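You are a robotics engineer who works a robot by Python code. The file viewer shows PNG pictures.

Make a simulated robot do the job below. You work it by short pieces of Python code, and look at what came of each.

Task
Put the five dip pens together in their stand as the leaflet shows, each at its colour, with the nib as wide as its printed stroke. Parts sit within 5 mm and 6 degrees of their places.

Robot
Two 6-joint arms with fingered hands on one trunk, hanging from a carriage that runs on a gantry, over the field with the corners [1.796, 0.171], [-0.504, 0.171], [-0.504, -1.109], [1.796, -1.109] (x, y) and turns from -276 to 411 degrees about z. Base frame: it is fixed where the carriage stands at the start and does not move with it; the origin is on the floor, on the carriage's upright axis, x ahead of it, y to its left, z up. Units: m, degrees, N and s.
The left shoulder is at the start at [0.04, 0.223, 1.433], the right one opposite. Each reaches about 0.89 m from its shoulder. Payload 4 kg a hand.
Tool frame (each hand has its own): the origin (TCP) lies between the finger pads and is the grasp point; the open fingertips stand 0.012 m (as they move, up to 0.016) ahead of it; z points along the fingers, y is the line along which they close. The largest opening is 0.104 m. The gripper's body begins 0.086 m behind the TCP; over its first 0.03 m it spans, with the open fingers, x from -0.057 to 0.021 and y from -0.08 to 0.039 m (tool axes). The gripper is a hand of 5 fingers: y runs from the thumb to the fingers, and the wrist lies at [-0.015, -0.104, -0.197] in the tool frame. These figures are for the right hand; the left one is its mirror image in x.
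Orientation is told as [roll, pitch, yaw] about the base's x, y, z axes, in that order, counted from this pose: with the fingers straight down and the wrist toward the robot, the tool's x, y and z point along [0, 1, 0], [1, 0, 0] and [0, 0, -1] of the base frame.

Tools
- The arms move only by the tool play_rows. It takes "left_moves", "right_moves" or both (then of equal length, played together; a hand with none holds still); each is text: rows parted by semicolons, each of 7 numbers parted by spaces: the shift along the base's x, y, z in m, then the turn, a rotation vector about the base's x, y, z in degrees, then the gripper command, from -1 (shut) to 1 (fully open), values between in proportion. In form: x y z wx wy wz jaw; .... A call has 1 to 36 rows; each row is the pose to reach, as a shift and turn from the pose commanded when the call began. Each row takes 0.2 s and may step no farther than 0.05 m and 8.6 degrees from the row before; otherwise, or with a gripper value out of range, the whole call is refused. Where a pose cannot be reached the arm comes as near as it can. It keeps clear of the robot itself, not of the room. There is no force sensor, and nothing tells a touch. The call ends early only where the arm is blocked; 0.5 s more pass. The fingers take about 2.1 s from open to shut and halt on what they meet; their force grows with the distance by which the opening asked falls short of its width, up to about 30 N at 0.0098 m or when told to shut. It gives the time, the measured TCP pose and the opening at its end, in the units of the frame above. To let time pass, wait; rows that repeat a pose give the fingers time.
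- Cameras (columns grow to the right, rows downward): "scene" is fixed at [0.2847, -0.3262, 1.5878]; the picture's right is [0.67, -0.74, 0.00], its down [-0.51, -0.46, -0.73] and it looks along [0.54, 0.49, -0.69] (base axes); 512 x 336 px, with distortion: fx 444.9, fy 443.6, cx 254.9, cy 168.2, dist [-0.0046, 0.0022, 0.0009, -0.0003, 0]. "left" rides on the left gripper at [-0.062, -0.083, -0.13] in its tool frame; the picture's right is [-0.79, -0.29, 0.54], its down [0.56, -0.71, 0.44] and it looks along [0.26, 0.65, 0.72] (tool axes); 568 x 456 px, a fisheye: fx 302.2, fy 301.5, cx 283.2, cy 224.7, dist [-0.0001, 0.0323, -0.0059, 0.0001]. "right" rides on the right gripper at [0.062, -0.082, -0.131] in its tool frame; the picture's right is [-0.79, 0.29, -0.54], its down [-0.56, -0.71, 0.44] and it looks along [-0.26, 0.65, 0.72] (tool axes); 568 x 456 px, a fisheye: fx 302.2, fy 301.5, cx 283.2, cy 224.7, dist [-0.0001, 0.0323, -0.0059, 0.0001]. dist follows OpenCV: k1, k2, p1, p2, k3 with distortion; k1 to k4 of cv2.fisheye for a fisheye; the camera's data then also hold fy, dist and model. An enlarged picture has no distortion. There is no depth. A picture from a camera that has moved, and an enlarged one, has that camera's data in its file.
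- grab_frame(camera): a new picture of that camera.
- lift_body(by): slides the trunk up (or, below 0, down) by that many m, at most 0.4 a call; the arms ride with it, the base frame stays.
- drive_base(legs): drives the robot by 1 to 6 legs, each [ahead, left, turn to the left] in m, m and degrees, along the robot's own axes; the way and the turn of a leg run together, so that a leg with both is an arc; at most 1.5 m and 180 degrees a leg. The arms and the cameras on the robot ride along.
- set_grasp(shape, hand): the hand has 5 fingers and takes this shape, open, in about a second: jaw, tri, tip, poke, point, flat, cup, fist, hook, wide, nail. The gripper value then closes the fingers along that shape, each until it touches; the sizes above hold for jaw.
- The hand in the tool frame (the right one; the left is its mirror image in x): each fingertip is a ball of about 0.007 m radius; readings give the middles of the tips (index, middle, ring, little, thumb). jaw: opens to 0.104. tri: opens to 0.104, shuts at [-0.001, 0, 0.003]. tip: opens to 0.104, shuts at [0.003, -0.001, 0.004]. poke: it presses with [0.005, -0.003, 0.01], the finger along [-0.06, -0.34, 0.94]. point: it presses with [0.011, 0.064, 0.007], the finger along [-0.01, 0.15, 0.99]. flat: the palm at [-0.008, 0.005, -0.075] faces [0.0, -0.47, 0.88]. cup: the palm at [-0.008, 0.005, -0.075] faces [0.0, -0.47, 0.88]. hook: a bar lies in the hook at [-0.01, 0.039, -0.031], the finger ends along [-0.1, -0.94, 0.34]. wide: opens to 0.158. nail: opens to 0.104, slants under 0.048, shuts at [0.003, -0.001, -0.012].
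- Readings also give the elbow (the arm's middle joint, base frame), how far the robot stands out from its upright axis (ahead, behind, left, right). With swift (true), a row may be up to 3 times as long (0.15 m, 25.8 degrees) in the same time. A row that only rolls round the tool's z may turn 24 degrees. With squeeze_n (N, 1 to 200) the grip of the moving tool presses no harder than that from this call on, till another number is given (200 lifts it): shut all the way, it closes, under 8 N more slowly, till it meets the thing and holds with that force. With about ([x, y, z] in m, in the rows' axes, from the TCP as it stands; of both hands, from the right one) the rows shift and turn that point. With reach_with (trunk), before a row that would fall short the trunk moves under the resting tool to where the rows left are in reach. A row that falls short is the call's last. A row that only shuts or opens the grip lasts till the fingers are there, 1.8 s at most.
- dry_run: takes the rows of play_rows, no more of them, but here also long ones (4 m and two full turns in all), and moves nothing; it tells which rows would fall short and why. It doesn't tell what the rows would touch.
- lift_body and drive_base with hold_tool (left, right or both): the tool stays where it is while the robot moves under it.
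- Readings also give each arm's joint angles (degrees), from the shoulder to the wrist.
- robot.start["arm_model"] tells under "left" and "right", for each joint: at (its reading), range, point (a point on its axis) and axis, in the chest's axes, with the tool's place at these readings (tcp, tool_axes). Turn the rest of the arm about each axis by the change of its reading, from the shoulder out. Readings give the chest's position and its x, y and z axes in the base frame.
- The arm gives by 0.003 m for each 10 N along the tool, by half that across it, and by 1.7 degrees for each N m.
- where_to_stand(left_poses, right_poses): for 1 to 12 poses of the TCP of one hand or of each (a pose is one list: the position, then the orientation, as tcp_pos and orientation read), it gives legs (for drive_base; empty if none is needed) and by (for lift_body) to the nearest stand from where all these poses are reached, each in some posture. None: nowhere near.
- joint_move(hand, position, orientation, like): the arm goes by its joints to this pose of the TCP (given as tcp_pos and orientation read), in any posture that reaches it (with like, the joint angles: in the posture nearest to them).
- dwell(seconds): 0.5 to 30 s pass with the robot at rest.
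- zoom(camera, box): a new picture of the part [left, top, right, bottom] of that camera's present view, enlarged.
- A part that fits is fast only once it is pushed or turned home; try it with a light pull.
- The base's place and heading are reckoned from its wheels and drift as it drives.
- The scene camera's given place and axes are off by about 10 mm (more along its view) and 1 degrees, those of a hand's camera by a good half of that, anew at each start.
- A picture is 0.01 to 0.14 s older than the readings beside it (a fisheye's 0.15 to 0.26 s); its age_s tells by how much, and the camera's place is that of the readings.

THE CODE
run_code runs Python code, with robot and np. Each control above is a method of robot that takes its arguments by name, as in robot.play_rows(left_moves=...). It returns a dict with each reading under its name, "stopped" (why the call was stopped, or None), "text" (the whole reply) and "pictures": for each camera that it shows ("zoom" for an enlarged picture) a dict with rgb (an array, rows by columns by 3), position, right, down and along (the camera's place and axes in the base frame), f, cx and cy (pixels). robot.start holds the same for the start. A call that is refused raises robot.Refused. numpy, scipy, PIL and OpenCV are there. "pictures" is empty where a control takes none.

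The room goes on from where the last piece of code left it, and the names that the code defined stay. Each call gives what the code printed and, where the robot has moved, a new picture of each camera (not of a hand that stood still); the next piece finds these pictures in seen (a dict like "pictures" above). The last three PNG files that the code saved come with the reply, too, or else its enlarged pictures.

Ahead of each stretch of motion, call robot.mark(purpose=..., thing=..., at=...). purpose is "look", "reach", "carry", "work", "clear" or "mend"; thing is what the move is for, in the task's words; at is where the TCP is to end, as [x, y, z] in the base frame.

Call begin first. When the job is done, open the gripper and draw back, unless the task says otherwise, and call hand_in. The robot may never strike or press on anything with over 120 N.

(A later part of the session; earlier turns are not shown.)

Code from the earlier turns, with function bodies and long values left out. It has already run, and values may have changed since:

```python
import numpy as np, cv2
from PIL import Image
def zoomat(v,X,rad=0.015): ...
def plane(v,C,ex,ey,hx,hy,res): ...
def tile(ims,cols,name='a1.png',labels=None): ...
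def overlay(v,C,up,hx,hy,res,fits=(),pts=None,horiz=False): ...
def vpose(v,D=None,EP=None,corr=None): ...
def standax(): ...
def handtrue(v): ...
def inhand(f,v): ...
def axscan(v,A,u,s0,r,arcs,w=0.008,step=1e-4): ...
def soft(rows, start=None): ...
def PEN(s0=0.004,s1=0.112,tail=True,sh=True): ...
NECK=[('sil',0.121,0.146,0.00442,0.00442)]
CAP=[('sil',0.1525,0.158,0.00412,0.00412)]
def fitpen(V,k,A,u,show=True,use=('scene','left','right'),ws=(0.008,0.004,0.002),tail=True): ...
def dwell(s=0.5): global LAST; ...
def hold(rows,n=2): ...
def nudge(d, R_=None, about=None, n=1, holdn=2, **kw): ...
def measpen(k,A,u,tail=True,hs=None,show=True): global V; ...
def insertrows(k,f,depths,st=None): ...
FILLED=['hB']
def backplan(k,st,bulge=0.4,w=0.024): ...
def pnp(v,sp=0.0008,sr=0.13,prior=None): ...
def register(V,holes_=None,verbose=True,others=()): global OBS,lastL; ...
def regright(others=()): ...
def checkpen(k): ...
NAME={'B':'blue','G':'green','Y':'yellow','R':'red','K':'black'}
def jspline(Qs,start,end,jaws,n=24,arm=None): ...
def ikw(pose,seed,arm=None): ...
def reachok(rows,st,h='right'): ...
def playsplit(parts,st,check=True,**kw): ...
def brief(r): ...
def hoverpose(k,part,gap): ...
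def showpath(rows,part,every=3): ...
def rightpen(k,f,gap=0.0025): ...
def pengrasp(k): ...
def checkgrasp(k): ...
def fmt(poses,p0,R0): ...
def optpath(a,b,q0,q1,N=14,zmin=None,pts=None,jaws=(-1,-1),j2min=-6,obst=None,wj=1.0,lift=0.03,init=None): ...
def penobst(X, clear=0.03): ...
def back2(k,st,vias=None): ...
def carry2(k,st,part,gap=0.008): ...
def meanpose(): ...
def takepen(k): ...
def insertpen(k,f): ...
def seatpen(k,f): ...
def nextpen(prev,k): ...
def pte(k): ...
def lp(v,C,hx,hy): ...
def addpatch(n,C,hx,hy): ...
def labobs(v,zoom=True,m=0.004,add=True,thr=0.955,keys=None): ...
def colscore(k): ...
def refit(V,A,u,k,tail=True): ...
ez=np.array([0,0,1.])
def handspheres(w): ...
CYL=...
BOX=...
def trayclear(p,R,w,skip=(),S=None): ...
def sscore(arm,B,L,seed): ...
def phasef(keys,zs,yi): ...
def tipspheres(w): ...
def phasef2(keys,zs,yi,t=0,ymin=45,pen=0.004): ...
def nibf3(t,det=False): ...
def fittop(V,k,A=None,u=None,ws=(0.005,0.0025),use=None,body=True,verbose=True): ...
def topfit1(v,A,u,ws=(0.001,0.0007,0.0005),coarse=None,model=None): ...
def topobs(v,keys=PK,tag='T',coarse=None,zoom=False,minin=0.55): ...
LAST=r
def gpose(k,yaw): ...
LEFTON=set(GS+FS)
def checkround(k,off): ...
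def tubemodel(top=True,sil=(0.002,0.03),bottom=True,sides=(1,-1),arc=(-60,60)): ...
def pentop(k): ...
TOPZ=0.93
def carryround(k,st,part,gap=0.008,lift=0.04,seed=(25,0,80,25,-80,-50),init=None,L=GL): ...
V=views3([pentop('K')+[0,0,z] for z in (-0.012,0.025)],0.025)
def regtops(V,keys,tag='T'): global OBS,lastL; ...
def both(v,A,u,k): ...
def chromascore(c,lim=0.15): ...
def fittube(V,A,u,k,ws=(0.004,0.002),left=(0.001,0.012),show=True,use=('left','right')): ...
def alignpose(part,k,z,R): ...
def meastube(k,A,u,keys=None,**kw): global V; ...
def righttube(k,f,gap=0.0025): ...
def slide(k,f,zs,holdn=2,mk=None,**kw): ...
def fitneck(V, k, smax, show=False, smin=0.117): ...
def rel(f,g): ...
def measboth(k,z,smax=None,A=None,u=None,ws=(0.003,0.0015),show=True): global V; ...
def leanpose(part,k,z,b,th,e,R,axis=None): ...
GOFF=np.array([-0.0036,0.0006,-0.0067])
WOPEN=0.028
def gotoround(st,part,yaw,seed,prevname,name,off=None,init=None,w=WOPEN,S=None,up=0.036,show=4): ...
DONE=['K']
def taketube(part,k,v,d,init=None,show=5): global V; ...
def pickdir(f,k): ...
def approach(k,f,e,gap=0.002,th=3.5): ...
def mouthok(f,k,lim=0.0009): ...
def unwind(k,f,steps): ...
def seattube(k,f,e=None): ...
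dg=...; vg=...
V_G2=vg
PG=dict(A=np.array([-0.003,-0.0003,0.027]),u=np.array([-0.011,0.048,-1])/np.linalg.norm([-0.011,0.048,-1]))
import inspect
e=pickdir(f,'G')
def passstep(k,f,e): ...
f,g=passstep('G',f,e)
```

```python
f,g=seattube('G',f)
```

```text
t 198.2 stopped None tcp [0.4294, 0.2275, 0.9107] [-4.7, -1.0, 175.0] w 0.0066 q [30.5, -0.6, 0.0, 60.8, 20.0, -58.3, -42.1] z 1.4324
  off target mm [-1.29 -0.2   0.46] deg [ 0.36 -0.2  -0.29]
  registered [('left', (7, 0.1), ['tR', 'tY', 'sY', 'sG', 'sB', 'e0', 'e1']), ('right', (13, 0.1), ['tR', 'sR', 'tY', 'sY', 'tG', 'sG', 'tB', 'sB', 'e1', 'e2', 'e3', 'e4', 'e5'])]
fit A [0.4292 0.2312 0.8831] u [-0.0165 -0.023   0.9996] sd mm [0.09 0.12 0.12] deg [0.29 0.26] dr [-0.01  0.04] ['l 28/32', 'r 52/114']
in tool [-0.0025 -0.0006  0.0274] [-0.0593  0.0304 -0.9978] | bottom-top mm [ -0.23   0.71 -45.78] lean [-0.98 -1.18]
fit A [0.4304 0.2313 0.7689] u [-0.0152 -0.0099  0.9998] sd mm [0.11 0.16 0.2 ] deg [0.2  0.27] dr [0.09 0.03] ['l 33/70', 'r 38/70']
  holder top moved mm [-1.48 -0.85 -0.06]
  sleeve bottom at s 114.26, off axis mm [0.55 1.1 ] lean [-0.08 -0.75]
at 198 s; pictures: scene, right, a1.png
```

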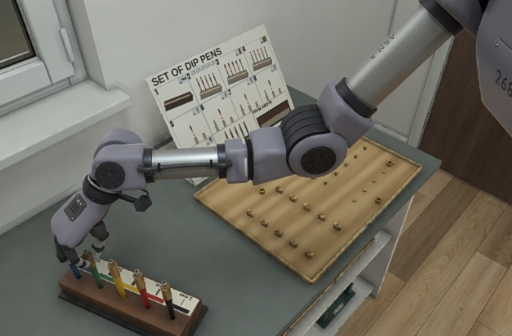

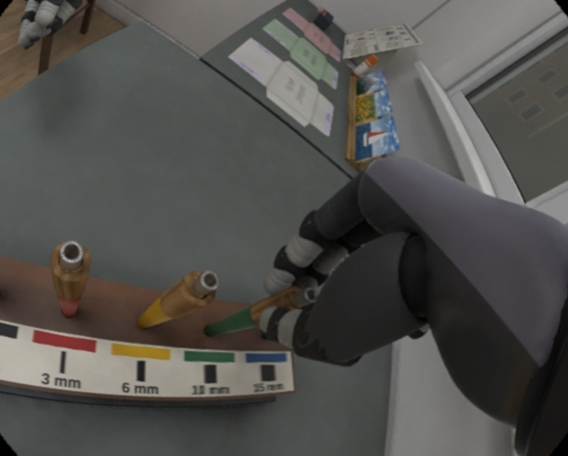

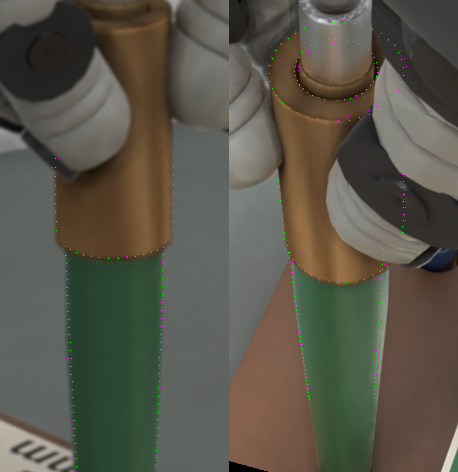

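```python
DONE.append('G');print(LEFTON,FILLED,TOPZ,WOPEN)
st=(handtrue(V['right'])[0]-[0,0,0.0005],handtrue(V['right'])[1])
vg,dg=gotoround(st,'G1',45,(-31,43,60,3,-38,112),'cork sleeve of the green pen','cork sleeve for the blue pen');print(dg)
```

```text
{'F5', 'F3', 'F2', 'F1', 'G1', 'F4'} ['hB', 'hG', 'hY', 'hR', 'hK'] 0.93 0.028
   3 [0.488 0.235 0.944] [ 21.   3.  80.  15. -66. -28.] 0.0 0.102 elb [ 0.78 -0.04  1.12] w [0.59 0.21 1.14]
   7 [0.646 0.255 0.936] [  2.  15.  99.   8. -64.   7.] 0.0 0.098 elb [ 0.92 -0.06  1.1 ] w [0.72 0.19 1.13]
   11 [0.803 0.269 0.917] [-17.  32. 103.   3. -60.  47.] 0.0 0.091 elb [ 1.05 -0.05  1.15] w [0.83 0.18 1.12]
   15 [0.959 0.278 0.886] [-34.  47.  97.   2. -56.  86.] 0.0 0.076 elb [ 1.13 -0.03  1.22] w [0.94 0.18 1.09]
   19 [1.113 0.279 0.847] [-42.  51.  81.   6. -47. 113.] 0.0 0.075 elb [ 1.16 -0.03  1.25] w [1.06 0.19 1.05]
   23 [1.167 0.277 0.799] [-32.  43.  62.   4. -39. 112.] 0.0 0.067 elb [ 1.13 -0.04  1.21] w [1.1  0.19 1.  ]
   24 [1.167 0.277 0.793] [-31.  43.  60.   4. -39. 111.] 0.0 0.065 elb [ 1.12 -0.05  1.2 ] w [1.1  0.19 0.99]
track right 25 rows: min sv 0.065 margin 22 err 0.0000 max dq 10
tray clearance 0.0126
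t 199.7 stopped None tcp [0.4296, 0.2274, 0.9104] [-4.7, -1.0, 175.0] w 0.0275 q [30.5, -0.6, 0.0, 60.7, 20.0, -58.3, -42.1] z 1.4324
  tips [[0.0068, 0.0213, 0.004], [-0.0101, 0.022, 0.0048], [-0.0002, -0.0223, 0.0029]]
t 200.6 stopped None tcp [0.4299, 0.2267, 0.9437] [-4.7, -1.0, 175.0] w 0.0275 q [29.7, -0.6, 0.0, 68.0, 18.8, -64.4, -39.6] z 1.4324
  off target mm [ 1.26 -0.38 -1.91] deg [-0.03  0.17 -0.15]
t 206.1 stopped None tcp [1.1677, 0.2779, 0.7918] [0.1, 0.0, 45.1] w 0.0275 q [-30.8, 42.2, 0.0, 59.9, 2.9, -38.3, 111.7] z 1.4324
  off target mm [ 0.18 -2.68 -1.08] deg [ 0.2   0.04 -0.14]
  registered [('right', 1, 0.05)]
part top in tool [-0.0038  0.0013 -0.0083] wanted [-0.0036  0.0006 -0.0067] seen ['G1']
[0.0006 0.0003 0.0016]
at 206 s; pictures: scene, right, a1.png
```

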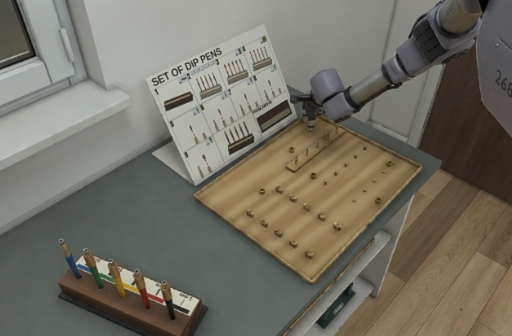

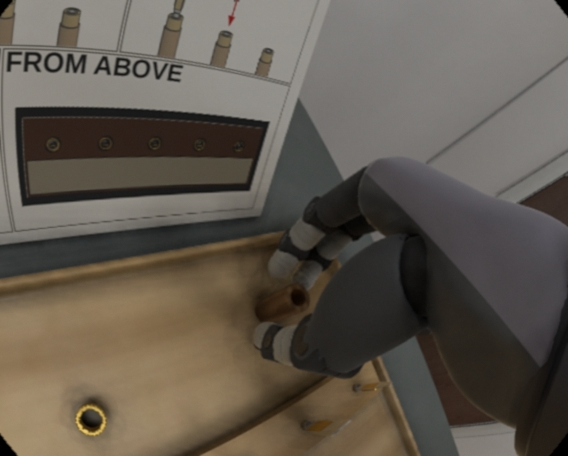

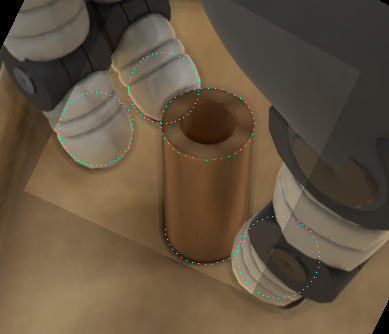

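```python
p1=robot.zoom(camera='right',box=[10,100,280,210])['pictures']['zoom'];Image.fromarray(p1['rgb']).save('z1.png')
p2=robot.zoom(camera='right',box=[290,365,410,456])['pictures']['zoom'];Image.fromarray(p2['rgb']).save('z2.png')
p3=robot.zoom(camera='right',box=[85,115,175,175])['pictures']['zoom'];Image.fromarray(p3['rgb']).save('z3.png')
V_G1=vg
for X in [(1.161,0.2037,0.795),(1.209,0.2045,0.795)]: print(zoomat(vg,np.array(X),0.02) is not None)
```

```text
True
True
at 206 s; pictures: z1.png, z2.png, z3.png
```

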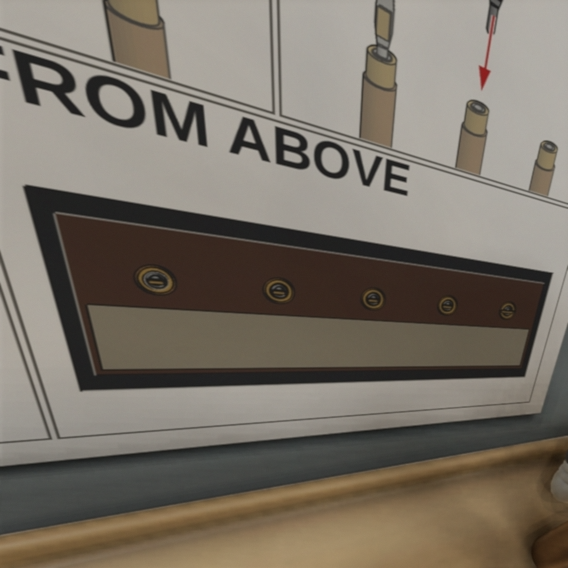

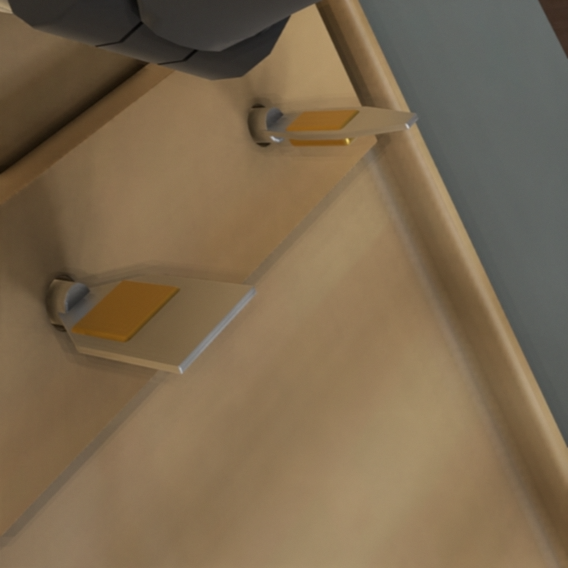

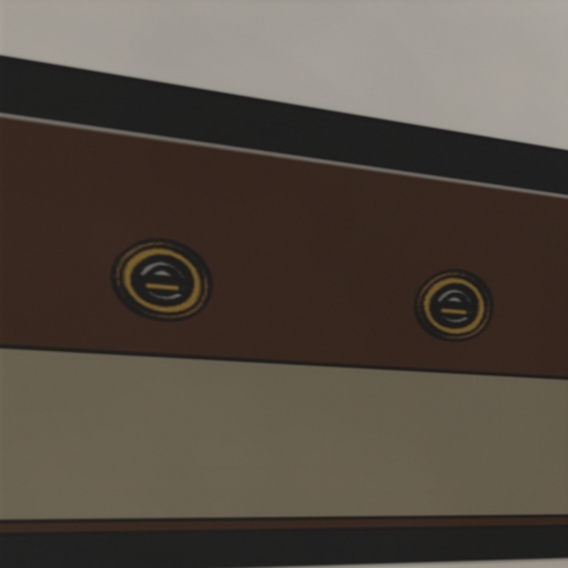

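```python
print(vpose(vg)[0])
pa=robot.zoom(camera='right',box=[296,402,346,452])['pictures']['zoom'];Image.fromarray(pa['rgb']).resize((1000,1000),Image.LANCZOS).save('z1.png')
pb=robot.zoom(camera='right',box=[346,366,390,410])['pictures']['zoom'];Image.fromarray(pb['rgb']).resize((1000,1000),Image.LANCZOS).save('z2.png')
vg['imgs']+= [pa,pb]
ims=[]
for x,y in [(1.161,0.2037),(1.209,0.2045)]:
    ims.append(plane(vg,np.array([x,y,0.793]),np.array([-1.,0,0]),ez,0.018,0.026,8e-5))
tile(ims,2,'z3.png')
```

```text
[1.0659 0.2671 0.9253]
at 206 s; pictures: z1.png, z2.png, z3.png
```

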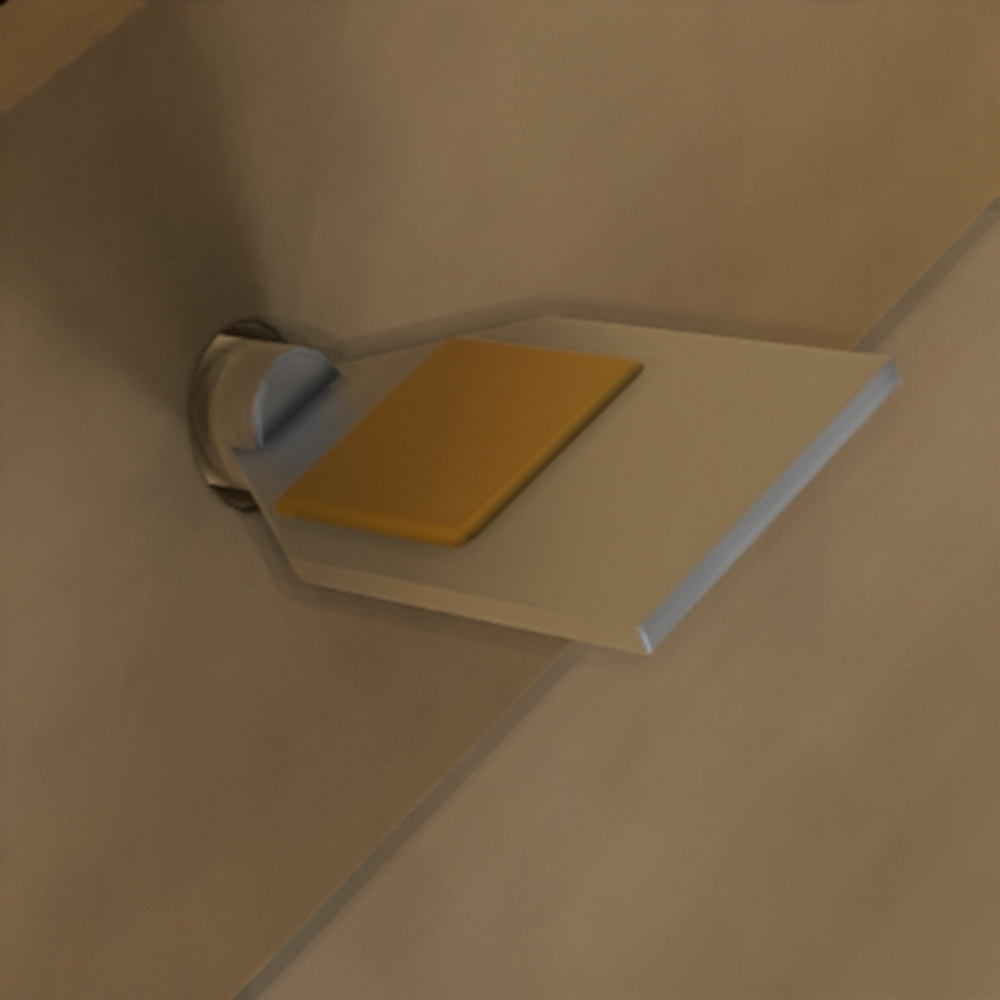

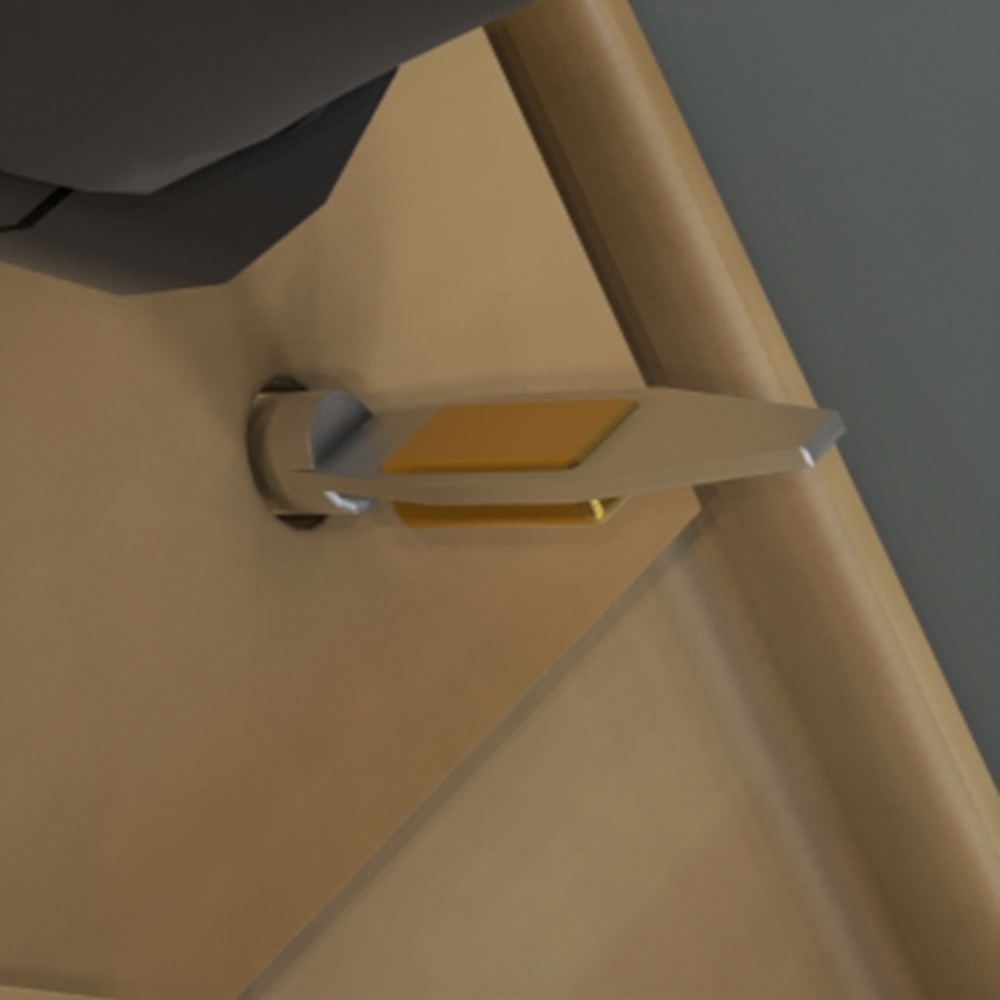

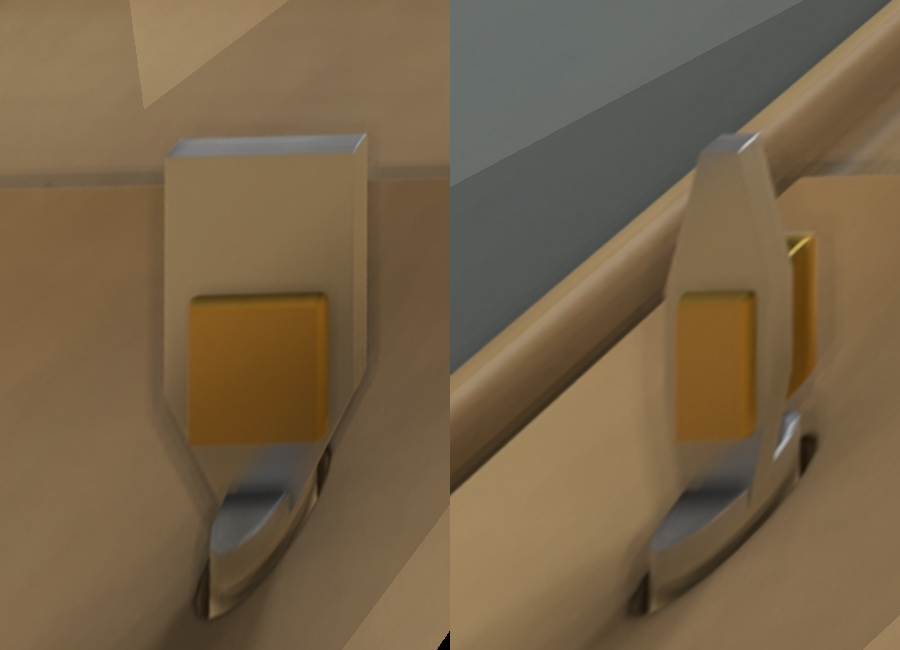

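```python
f=taketube('G1','B',vg,dg)
```

```text
4 [1.063 0.287 0.865] [-40.  51.  87.   5. -52. 108.] 0.0 0.075 elb [ 1.15 -0.03  1.25] w [1.02 0.19 1.06]
   9 [0.868 0.296 0.919] [-22.  40. 101.   2. -62.  72.] 0.0 0.082 elb [ 1.09 -0.03  1.18] w [0.87 0.19 1.12]
   14 [0.668 0.295 0.955] [  3.  19.  97.   3. -66.  28.] 0.0 0.099 elb [ 0.93 -0.04  1.11] w [0.73 0.21 1.15]
   19 [0.466 0.285 0.972] [ 28.   3.  72.   8. -62.  -9.] 0.0 0.1 elb [ 0.76 -0.02  1.14] w [0.57 0.24 1.16]
   24 [0.41  0.28  0.963] [ 37.   0.  57.  11. -56. -19.] 0.0 0.088 elb [ 0.72 -0.    1.18] w [0.52 0.24 1.15]
   26 [0.41  0.28  0.963] [ 37.   0.  57.  11. -56. -19.] 0.0 0.088 elb [ 0.72 -0.    1.18] w [0.52 0.24 1.15]
track right 27 rows: min sv 0.067 margin 23 err 0.0000 max dq 9
t 207.8 stopped None tcp [1.1676, 0.278, 0.792] [0.1, 0.0, 45.1] w 0.0062 q [-30.9, 42.3, 0.0, 59.9, 2.9, -38.3, 111.7] z 1.4324
  tips [[0.006, 0.0053, 0.0026], [-0.0098, 0.013, 0.0038], [0.0, -0.0104, 0.0017]]
t 213.3 stopped None tcp [0.4117, 0.2791, 0.963] [-0.7, -2.8, 155.1] w 0.0051 q [36.7, 0.2, 0.0, 57.6, 11.4, -55.9, -18.6] z 1.4324
  off target mm [ 1.71 -1.56  0.3 ] deg [ 0.09 -0.02 -0.24]
  registered [('left', (8, 0.12), ['tR', 'tY', 'sY', 'sG', 'sB', 'e0', 'e1', 'TB']), ('right', (13, 0.1), ['tR', 'sR', 'tY', 'sY', 'tG', 'sG', 'tB', 'sB', 'e1', 'e2', 'e3', 'e4', 'e5'])]
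fit A [0.4118 0.2848 0.9368] u [0.0071 0.0726 0.9973] sd mm [0.11 0.15 0.12] deg [0.34 0.35] dr [-0.02  0.01] ['l 28/32', 'r 44/114']
in tool [-0.0052  0.0005  0.0266] [-0.0814  0.0726 -0.994 ] | bottom-top mm [1.42 0.94 7.95] lean [0.27 4.19]
at 213 s; pictures: scene, right, a1.png
```

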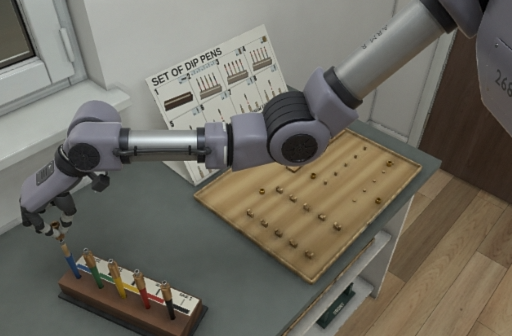

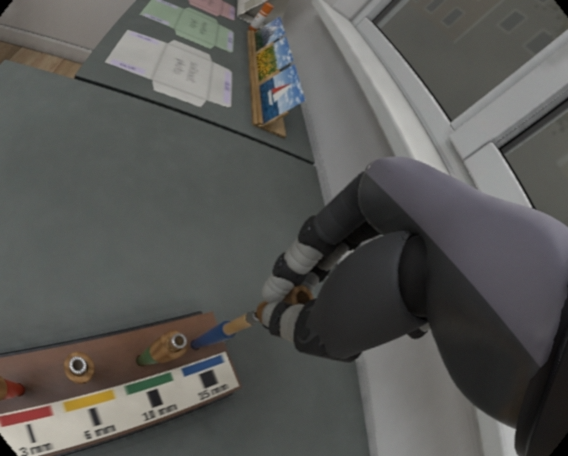

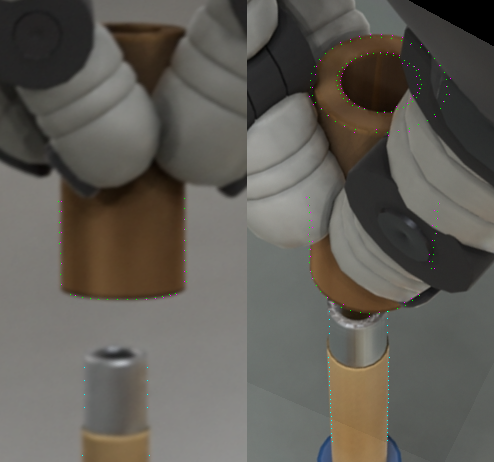

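```python
print(np.array(LAST['right_fingertips']).round(4))
e=pickdir(f,'B');print(e)
f=approach('B',f,e);print(mouthok(f,'B'))
```

```text
[[ 0.006   0.0036  0.0029]
 [-0.0098  0.013   0.0038]
 [-0.0268 -0.005  -0.0656]
 [-0.0429 -0.0069 -0.0707]
 [-0.0006 -0.0092  0.0021]]
[0.0644 0.9979]
t 214.4 stopped None tcp [0.411, 0.2795, 0.9581] [-1.3, -3.1, 155.2] w 0.0051 q [36.6, -0.1, 0.0, 56.5, 10.7, -54.3, -18.8] z 1.4324
  off target mm [-0.69  1.55  0.84] deg [-0.02  0.11 -0.23]
  registered [('left', (8, 0.09), ['tR', 'tY', 'sY', 'sG', 'sB', 'e0', 'e1', 'TB']), ('right', (13, 0.09), ['tR', 'sR', 'tY', 'sY', 'tG', 'sG', 'tB', 'sB', 'e1', 'e2', 'e3', 'e4', 'e5'])]
fit A [0.4106 0.2849 0.931 ] u [0.0124 0.059  0.9982] sd mm [0.11 0.15 0.13] deg [0.29 0.29] dr [-0.02  0.02] ['l 24/32', 'r 52/114']
in tool [-0.0051  0.0005  0.0265] [-0.0821  0.0661 -0.9944] | bottom-top mm [0.15 1.02 2.11] lean [0.58 3.41]
False
at 214 s; pictures: scene, right, a1.png
```

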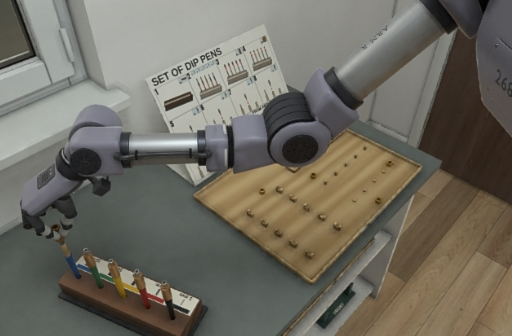

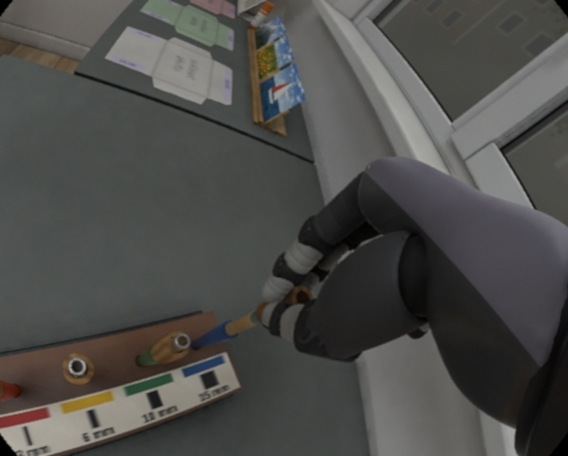

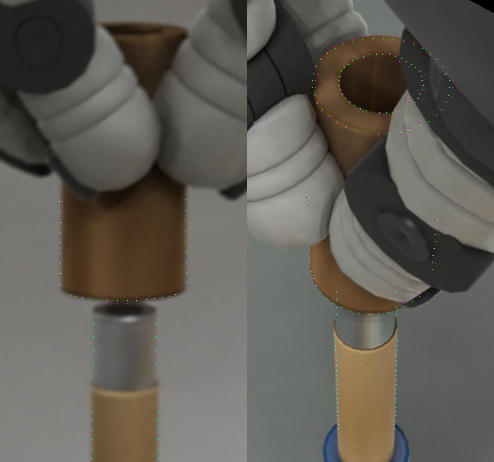

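```python
f,g=passstep('B',f,e)
```

```text
t 216.5 stopped None tcp [0.4107, 0.2823, 0.9448] [-1.6, -2.5, 155.2] w 0.0053 q [37.7, -0.1, 0.0, 52.2, 10.7, -51.5, -19.5] z 1.4325
  off target mm [-0.71  3.15  3.64] deg [ 0.23 -0.21 -0.21]
  registered [('left', (7, 0.1), ['tR', 'tY', 'sY', 'sG', 'sB', 'e0', 'e1']), ('right', (13, 0.11), ['tR', 'sR', 'tY', 'sY', 'tG', 'sG', 'tB', 'sB', 'e1', 'e2', 'e3', 'e4', 'e5'])]
fit A [0.4106 0.2864 0.919 ] u [-0.0223  0.0513  0.9984] sd mm [0.11 0.15 0.14] deg [0.31 0.29] dr [-0.03  0.01] ['l 19/32', 'r 54/114']
in tool [-0.0052 -0.0004  0.0253] [-0.0626  0.0845 -0.9945] | bottom-top mm [ 0.15  2.51 -9.84] lean [-1.41  2.97]
fit A [0.4102 0.2826 0.7689] u [0.0046 0.022  0.9997] sd mm [0.04 0.09 0.2 ] deg [0.09 0.19] dr [0.04 0.07] ['l 73/108', 'r 65/108']
  holder top moved mm [ 0.51  2.25 -0.05]
  sleeve bottom at s 150.22, off axis mm [-0.31  0.48] lean [-1.54  1.68]
at 217 s; pictures: scene, right, a1.png
```

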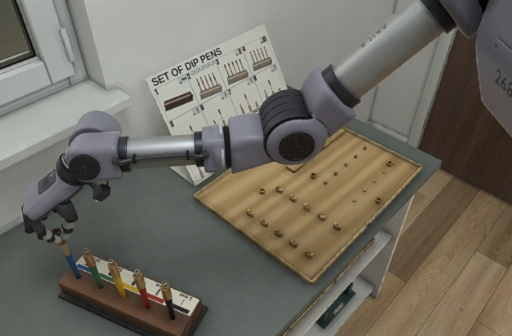

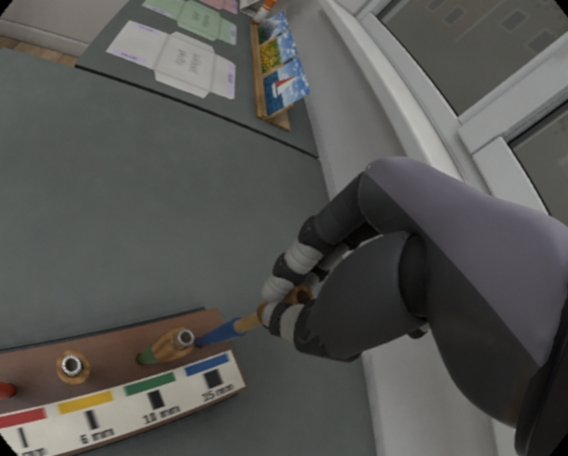

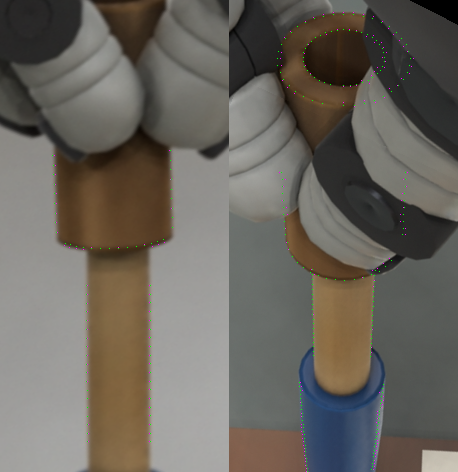

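```python
st=handtrue(V['right']);stc=(st[0]-[0,0.0008,0.0026],st[1])
e2=np.array([-0.4,0.92]);k='B'
def lp(z,b,th): 
    p,R=leanpose(f['hand'],k,z*1e-3,0,th,e2,st[1]);return (p+np.array([0,b*1e-3,0]),R,-1)
WR=[lp(-10.0,2.3,3.9),lp(-10.3,2.2,5.2),lp(-11.6,2.1,5.1),lp(-13.2,1.8,3.9)]
playsplit([(('mend','cork sleeve for the blue pen'),hold(WR,2))],stc)
f,g=measboth(k,-0.012,A=pentop(k)+[0,0.0015,-0.012],u=np.array([*(0.06*e2),1]))
```

```text
t 217.8 stopped None tcp [0.41, 0.2818, 0.9431] [-1.0, -2.3, 155.1] w 0.0053 q [38.1, 0.1, 0.0, 51.4, 11.4, -51.6, -19.6] z 1.4324
  off target mm [2.81 1.55 2.3 ] deg [ 0.18  0.11 -0.24]
Traceback (most recent call last):
  File "code138", line 7, in <module>
    f,g=measboth(k,-0.012,A=pentop(k)+[0,0.0015,-0.012],u=np.array([*(0.06*e2),1]))
        ~~~~~~~~^^^^^^^^^^^^^^^^^^^^^^^^^^^^^^^^^^^^^^^^^^^^^^^^^^^^^^^^^^^^^^^^^^^
  File "code111", line 7, in measboth
    regtops(V,[x for x in PK if x!=k and x not in DONE])
    ~~~~~~~^^^^^^^^^^^^^^^^^^^^^^^^^^^^^^^^^^^^^^^^^^^^^
  File "code105", line 11, in regtops
    labobs(v);pnp(v,*sp);a=topobs(v,keys,tag,coarse=(0.003,0.0015),zoom=True,minin=0.8);n=pnp(v,*sp)
    ~~~~~~^^^
  File "code86", line 19, in labobs
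    im=lp(v,FEAT[n],hx+m,hy+m)
TypeError: lp() takes 3 positional arguments but 4 were given
at 218 s; pictures: scene, 2130_zoom.png, 2131_zoom.png, 2132_zoom.png
```

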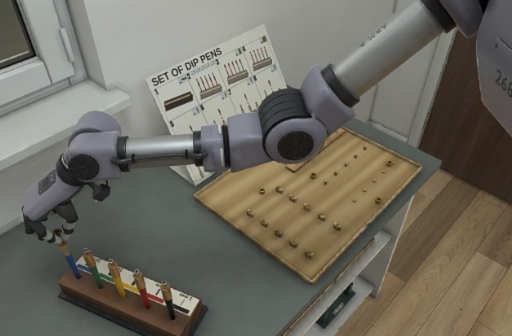

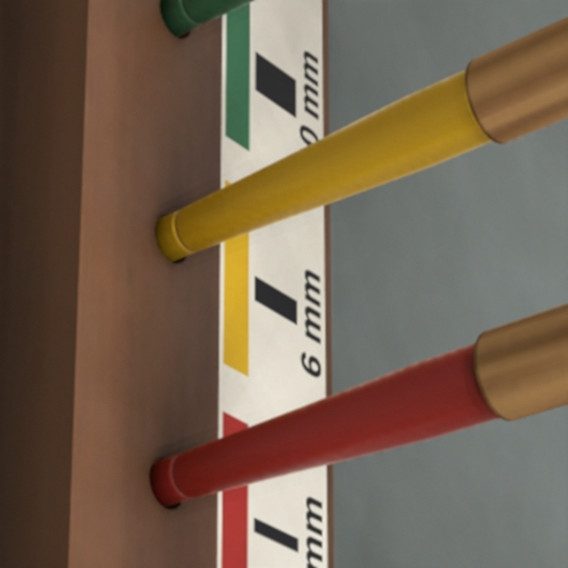

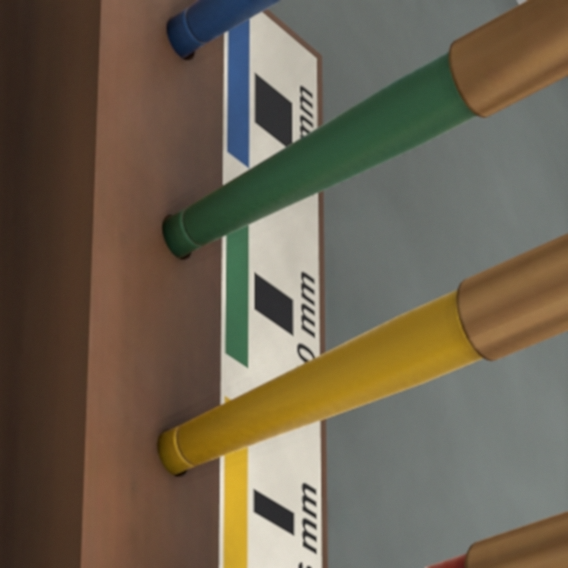

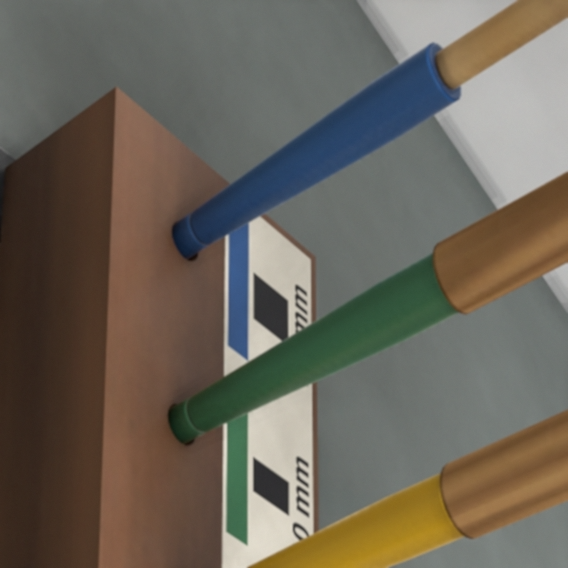

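```python
def lp(v,C,hx,hy): 
    sa,sf=standax();return plane(v,C,sa,-sf,hx,hy,2e-4).astype(np.float32)
f,g=measboth('B',-0.012,A=pentop('B')+[0,0.0015,-0.012],u=np.array([*(0.06*e2),1]))
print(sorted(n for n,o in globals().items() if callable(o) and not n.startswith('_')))
```

```text
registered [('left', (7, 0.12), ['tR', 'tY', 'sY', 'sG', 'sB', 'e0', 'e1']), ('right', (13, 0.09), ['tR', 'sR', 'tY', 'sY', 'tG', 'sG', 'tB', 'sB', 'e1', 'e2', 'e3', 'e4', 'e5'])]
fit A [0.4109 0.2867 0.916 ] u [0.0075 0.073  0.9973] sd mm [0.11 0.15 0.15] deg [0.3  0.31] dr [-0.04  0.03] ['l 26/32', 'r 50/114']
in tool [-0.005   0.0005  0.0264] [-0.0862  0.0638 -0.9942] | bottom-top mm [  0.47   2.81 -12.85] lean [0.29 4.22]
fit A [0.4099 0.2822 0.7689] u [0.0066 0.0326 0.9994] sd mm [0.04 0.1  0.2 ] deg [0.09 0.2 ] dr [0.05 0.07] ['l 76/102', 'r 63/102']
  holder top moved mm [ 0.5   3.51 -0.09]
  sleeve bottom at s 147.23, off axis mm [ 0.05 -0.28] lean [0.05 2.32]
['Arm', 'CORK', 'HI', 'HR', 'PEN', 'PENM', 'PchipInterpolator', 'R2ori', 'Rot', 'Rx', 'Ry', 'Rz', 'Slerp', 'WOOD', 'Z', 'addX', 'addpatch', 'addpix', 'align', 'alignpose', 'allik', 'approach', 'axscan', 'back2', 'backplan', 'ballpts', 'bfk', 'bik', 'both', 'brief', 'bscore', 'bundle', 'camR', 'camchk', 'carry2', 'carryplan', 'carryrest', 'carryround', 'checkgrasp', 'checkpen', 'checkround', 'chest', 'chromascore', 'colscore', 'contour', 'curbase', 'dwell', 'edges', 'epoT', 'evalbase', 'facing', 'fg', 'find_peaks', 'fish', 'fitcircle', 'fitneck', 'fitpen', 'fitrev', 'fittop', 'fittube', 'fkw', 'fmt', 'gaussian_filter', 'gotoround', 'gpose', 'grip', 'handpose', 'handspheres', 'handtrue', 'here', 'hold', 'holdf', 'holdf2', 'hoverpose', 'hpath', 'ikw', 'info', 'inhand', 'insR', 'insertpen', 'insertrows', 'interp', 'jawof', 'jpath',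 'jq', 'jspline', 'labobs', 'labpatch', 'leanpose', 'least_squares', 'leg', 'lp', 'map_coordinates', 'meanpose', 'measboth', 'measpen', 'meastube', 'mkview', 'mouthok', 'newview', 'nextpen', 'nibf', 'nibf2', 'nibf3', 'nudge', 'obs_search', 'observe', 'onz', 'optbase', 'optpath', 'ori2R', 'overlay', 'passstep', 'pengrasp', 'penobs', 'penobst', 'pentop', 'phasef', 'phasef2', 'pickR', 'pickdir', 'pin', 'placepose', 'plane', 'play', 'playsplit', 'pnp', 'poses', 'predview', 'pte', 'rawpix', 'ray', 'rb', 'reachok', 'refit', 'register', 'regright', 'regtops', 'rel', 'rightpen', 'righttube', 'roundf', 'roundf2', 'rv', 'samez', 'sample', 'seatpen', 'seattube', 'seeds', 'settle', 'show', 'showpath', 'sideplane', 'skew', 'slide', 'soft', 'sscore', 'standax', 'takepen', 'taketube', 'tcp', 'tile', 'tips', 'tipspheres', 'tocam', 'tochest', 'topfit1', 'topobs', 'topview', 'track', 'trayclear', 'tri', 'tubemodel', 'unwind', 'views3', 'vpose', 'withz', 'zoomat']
at 218 s; pictures: a1.png
```

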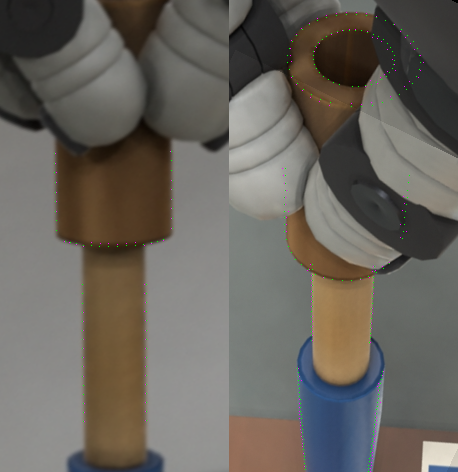

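```python
robot.mark(purpose='work',thing='cork sleeve for the blue pen',at=(pentop('B')-[0,0,0.02]).tolist())
f,g=seattube('B',f)
```

```text
t 219.8 stopped None tcp [0.4098, 0.2767, 0.9081] [-4.7, -4.0, 155.3] w 0.0048 q [37.0, -1.5, 0.0, 45.9, 7.2, -42.3, -20.0] z 1.4324
  off target mm [ 0.59 -0.34  1.51] deg [ 0.03  0.06 -0.11]
  registered [('left', (7, 0.11), ['tR', 'tY', 'sY', 'sG', 'sB', 'e0', 'e1']), ('right', (12, 0.09), ['tR', 'sR', 'tY', 'sY', 'tG', 'sG', 'tB', 'sB', 'e2', 'e3', 'e4', 'e5'])]
fit A [0.4099 0.2837 0.8822] u [-0.016   0.0984  0.995 ] sd mm [0.1  0.17 0.16] deg [0.31 0.35] dr [0.   0.01] ['l 17/32', 'r 44/114']
in tool [-0.0053 -0.0003  0.0269] [-0.166   0.1244 -0.9782] | bottom-top mm [ -0.48  -0.15 -46.71] lean [-1.05  5.67]
fit A [0.4112 0.2834 0.7689] u [-0.0098 -0.0015  1.    ] sd mm [0.11 0.24 0.2 ] deg [0.21 0.41] dr [0.12 0.03] ['l 37/70', 'r 28/70']
  holder top moved mm [-0.83 -0.69 -0.02]
  sleeve bottom at s 113.31, off axis mm [-0.11  0.47] lean [-0.35  5.73]
at 220 s; pictures: scene, right, a1.png
```

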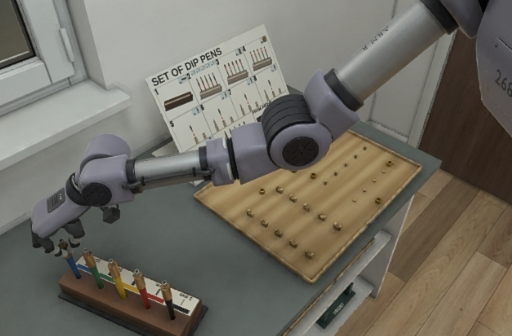

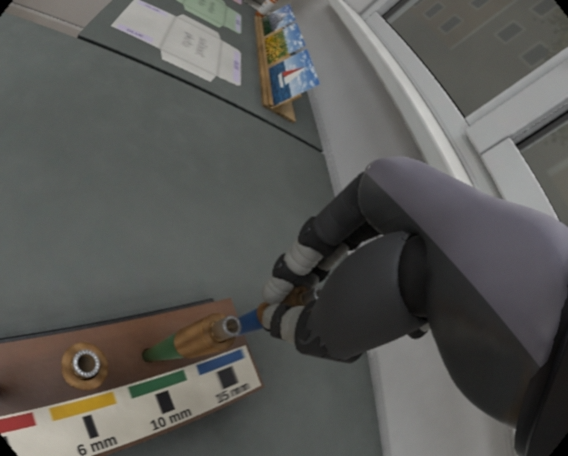

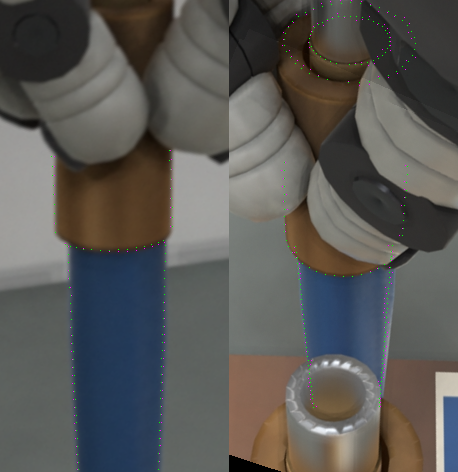

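```python
DONE.append('B')
print('CAP',CAP,'NECK',NECK,'PG',PG,'GOFF',GOFF)
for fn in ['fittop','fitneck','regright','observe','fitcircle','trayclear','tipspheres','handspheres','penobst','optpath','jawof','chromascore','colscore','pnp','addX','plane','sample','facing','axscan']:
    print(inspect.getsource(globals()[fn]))
print(CYL,BOX)
```

```text
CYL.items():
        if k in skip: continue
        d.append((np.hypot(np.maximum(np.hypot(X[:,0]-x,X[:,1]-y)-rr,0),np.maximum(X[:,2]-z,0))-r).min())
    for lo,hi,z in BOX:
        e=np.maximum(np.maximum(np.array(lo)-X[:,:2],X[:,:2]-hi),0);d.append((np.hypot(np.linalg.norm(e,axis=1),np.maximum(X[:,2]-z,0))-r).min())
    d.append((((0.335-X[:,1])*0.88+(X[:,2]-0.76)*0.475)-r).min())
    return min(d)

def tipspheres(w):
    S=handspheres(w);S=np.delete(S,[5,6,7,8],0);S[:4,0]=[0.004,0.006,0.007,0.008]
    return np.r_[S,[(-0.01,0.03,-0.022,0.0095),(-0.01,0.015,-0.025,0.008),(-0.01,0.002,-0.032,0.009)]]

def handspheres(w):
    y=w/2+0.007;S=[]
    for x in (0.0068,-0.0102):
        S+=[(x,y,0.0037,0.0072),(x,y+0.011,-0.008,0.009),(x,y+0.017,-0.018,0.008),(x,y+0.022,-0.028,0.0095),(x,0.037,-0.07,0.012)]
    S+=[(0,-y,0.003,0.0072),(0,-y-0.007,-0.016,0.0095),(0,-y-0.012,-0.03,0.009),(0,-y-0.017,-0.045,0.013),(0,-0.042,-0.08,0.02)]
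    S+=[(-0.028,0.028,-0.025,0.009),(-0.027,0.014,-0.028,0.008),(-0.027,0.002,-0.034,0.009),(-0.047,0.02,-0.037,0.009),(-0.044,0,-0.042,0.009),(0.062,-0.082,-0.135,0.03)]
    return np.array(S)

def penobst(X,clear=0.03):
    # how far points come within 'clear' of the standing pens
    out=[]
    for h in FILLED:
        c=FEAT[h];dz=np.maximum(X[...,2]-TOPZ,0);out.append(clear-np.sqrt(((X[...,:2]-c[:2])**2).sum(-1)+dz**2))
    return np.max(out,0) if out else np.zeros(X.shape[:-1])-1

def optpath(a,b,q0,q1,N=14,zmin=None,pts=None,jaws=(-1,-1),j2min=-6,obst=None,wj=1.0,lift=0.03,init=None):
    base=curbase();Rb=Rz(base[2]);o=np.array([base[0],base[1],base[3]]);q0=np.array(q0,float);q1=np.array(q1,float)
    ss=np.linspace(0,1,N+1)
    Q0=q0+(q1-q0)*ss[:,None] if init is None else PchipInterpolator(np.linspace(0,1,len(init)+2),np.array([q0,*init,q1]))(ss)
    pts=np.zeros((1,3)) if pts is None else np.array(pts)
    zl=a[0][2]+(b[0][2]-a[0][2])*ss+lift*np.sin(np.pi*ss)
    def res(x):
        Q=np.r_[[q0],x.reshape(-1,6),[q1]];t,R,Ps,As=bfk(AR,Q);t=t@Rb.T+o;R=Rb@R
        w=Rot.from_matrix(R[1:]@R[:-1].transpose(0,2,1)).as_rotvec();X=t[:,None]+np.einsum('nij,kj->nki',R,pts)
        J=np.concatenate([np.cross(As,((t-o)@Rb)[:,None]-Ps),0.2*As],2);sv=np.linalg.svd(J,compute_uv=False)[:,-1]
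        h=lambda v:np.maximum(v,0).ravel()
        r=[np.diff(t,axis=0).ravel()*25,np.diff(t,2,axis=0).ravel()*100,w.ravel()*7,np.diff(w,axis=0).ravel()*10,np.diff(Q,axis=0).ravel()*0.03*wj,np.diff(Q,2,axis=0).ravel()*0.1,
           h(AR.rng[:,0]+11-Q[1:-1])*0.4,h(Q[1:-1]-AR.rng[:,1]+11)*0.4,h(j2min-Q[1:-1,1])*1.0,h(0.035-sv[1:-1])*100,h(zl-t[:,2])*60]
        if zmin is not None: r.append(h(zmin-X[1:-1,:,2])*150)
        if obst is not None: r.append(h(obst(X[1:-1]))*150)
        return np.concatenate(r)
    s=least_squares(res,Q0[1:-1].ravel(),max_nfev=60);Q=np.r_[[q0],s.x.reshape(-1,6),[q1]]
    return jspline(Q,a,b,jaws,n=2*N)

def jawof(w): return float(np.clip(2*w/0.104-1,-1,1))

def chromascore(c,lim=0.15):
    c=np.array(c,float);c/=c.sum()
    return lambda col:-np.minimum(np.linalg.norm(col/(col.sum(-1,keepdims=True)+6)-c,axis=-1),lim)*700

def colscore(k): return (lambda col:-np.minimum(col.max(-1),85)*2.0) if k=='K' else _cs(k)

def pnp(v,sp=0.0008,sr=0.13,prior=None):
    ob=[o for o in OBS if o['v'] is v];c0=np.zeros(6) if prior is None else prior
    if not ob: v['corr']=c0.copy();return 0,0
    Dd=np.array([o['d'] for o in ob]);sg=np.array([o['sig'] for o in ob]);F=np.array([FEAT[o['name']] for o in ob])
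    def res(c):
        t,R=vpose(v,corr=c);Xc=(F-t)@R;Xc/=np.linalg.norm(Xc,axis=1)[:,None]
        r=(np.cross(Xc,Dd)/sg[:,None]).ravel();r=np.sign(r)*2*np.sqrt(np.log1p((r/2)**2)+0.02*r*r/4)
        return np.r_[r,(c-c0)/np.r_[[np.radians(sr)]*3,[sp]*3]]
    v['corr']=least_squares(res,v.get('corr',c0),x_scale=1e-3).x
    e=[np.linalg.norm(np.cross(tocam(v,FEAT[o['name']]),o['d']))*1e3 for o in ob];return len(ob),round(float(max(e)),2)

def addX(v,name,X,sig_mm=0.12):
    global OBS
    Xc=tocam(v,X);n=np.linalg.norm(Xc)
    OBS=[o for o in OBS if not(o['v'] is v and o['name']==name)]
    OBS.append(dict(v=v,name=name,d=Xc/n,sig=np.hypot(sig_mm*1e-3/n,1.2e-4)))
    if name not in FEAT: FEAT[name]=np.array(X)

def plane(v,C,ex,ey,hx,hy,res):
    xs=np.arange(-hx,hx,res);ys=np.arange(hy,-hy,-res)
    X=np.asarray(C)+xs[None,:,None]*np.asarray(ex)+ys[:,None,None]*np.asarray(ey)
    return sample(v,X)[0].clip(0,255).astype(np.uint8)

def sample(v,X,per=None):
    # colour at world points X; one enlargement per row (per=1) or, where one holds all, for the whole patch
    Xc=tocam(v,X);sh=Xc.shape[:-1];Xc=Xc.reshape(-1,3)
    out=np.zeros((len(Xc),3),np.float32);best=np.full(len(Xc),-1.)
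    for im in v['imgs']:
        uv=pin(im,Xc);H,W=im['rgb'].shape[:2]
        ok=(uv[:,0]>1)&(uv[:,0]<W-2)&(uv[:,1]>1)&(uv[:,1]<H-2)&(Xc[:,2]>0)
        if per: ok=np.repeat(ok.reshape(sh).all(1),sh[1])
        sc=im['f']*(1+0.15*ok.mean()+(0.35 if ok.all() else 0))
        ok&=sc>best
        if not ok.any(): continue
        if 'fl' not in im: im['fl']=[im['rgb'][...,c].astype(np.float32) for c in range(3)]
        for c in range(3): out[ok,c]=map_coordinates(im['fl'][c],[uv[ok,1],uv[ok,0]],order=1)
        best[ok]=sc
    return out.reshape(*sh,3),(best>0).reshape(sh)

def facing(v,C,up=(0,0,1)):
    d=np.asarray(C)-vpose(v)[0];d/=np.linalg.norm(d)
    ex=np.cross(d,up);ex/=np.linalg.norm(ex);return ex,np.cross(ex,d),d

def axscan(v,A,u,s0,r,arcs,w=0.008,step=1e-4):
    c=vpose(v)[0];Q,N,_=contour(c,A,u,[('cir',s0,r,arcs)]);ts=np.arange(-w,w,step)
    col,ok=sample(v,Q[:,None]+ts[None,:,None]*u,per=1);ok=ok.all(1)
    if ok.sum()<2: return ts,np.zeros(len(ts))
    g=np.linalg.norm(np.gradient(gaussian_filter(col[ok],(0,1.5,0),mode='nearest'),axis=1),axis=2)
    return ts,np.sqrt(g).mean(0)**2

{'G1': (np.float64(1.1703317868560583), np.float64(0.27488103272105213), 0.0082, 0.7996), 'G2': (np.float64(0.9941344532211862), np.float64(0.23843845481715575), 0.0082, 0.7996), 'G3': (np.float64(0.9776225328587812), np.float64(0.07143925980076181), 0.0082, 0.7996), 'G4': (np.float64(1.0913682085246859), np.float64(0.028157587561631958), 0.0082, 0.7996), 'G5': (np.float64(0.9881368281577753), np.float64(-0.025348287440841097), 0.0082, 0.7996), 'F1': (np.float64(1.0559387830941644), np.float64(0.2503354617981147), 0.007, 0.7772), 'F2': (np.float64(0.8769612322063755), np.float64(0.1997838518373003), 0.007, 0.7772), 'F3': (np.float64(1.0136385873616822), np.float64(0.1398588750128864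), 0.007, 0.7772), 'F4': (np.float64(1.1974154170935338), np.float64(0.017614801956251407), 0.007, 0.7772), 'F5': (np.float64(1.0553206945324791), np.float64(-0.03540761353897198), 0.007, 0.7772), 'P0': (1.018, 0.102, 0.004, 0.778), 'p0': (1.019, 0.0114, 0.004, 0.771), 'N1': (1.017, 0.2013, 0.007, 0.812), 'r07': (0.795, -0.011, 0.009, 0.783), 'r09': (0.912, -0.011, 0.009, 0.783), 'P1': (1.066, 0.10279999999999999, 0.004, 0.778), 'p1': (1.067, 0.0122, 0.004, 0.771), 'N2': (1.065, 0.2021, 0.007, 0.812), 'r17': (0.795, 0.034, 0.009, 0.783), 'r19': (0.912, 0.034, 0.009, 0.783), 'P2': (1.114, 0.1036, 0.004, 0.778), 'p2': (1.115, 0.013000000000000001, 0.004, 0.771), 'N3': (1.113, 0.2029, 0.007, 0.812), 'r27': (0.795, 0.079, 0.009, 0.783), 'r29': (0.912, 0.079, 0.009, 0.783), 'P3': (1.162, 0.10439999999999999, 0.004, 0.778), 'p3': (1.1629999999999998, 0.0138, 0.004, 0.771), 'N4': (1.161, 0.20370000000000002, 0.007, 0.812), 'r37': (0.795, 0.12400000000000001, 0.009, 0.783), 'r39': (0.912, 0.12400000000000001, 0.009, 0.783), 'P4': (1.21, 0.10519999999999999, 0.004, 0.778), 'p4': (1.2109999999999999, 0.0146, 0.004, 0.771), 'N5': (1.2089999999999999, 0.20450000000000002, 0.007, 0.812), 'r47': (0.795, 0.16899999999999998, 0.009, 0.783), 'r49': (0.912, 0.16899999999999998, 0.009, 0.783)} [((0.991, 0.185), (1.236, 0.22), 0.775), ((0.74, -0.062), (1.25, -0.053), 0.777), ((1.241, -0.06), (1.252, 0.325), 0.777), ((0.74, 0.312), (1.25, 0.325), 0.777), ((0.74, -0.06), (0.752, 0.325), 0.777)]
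at 220 s; pictures: none, as the robot has not moved
```

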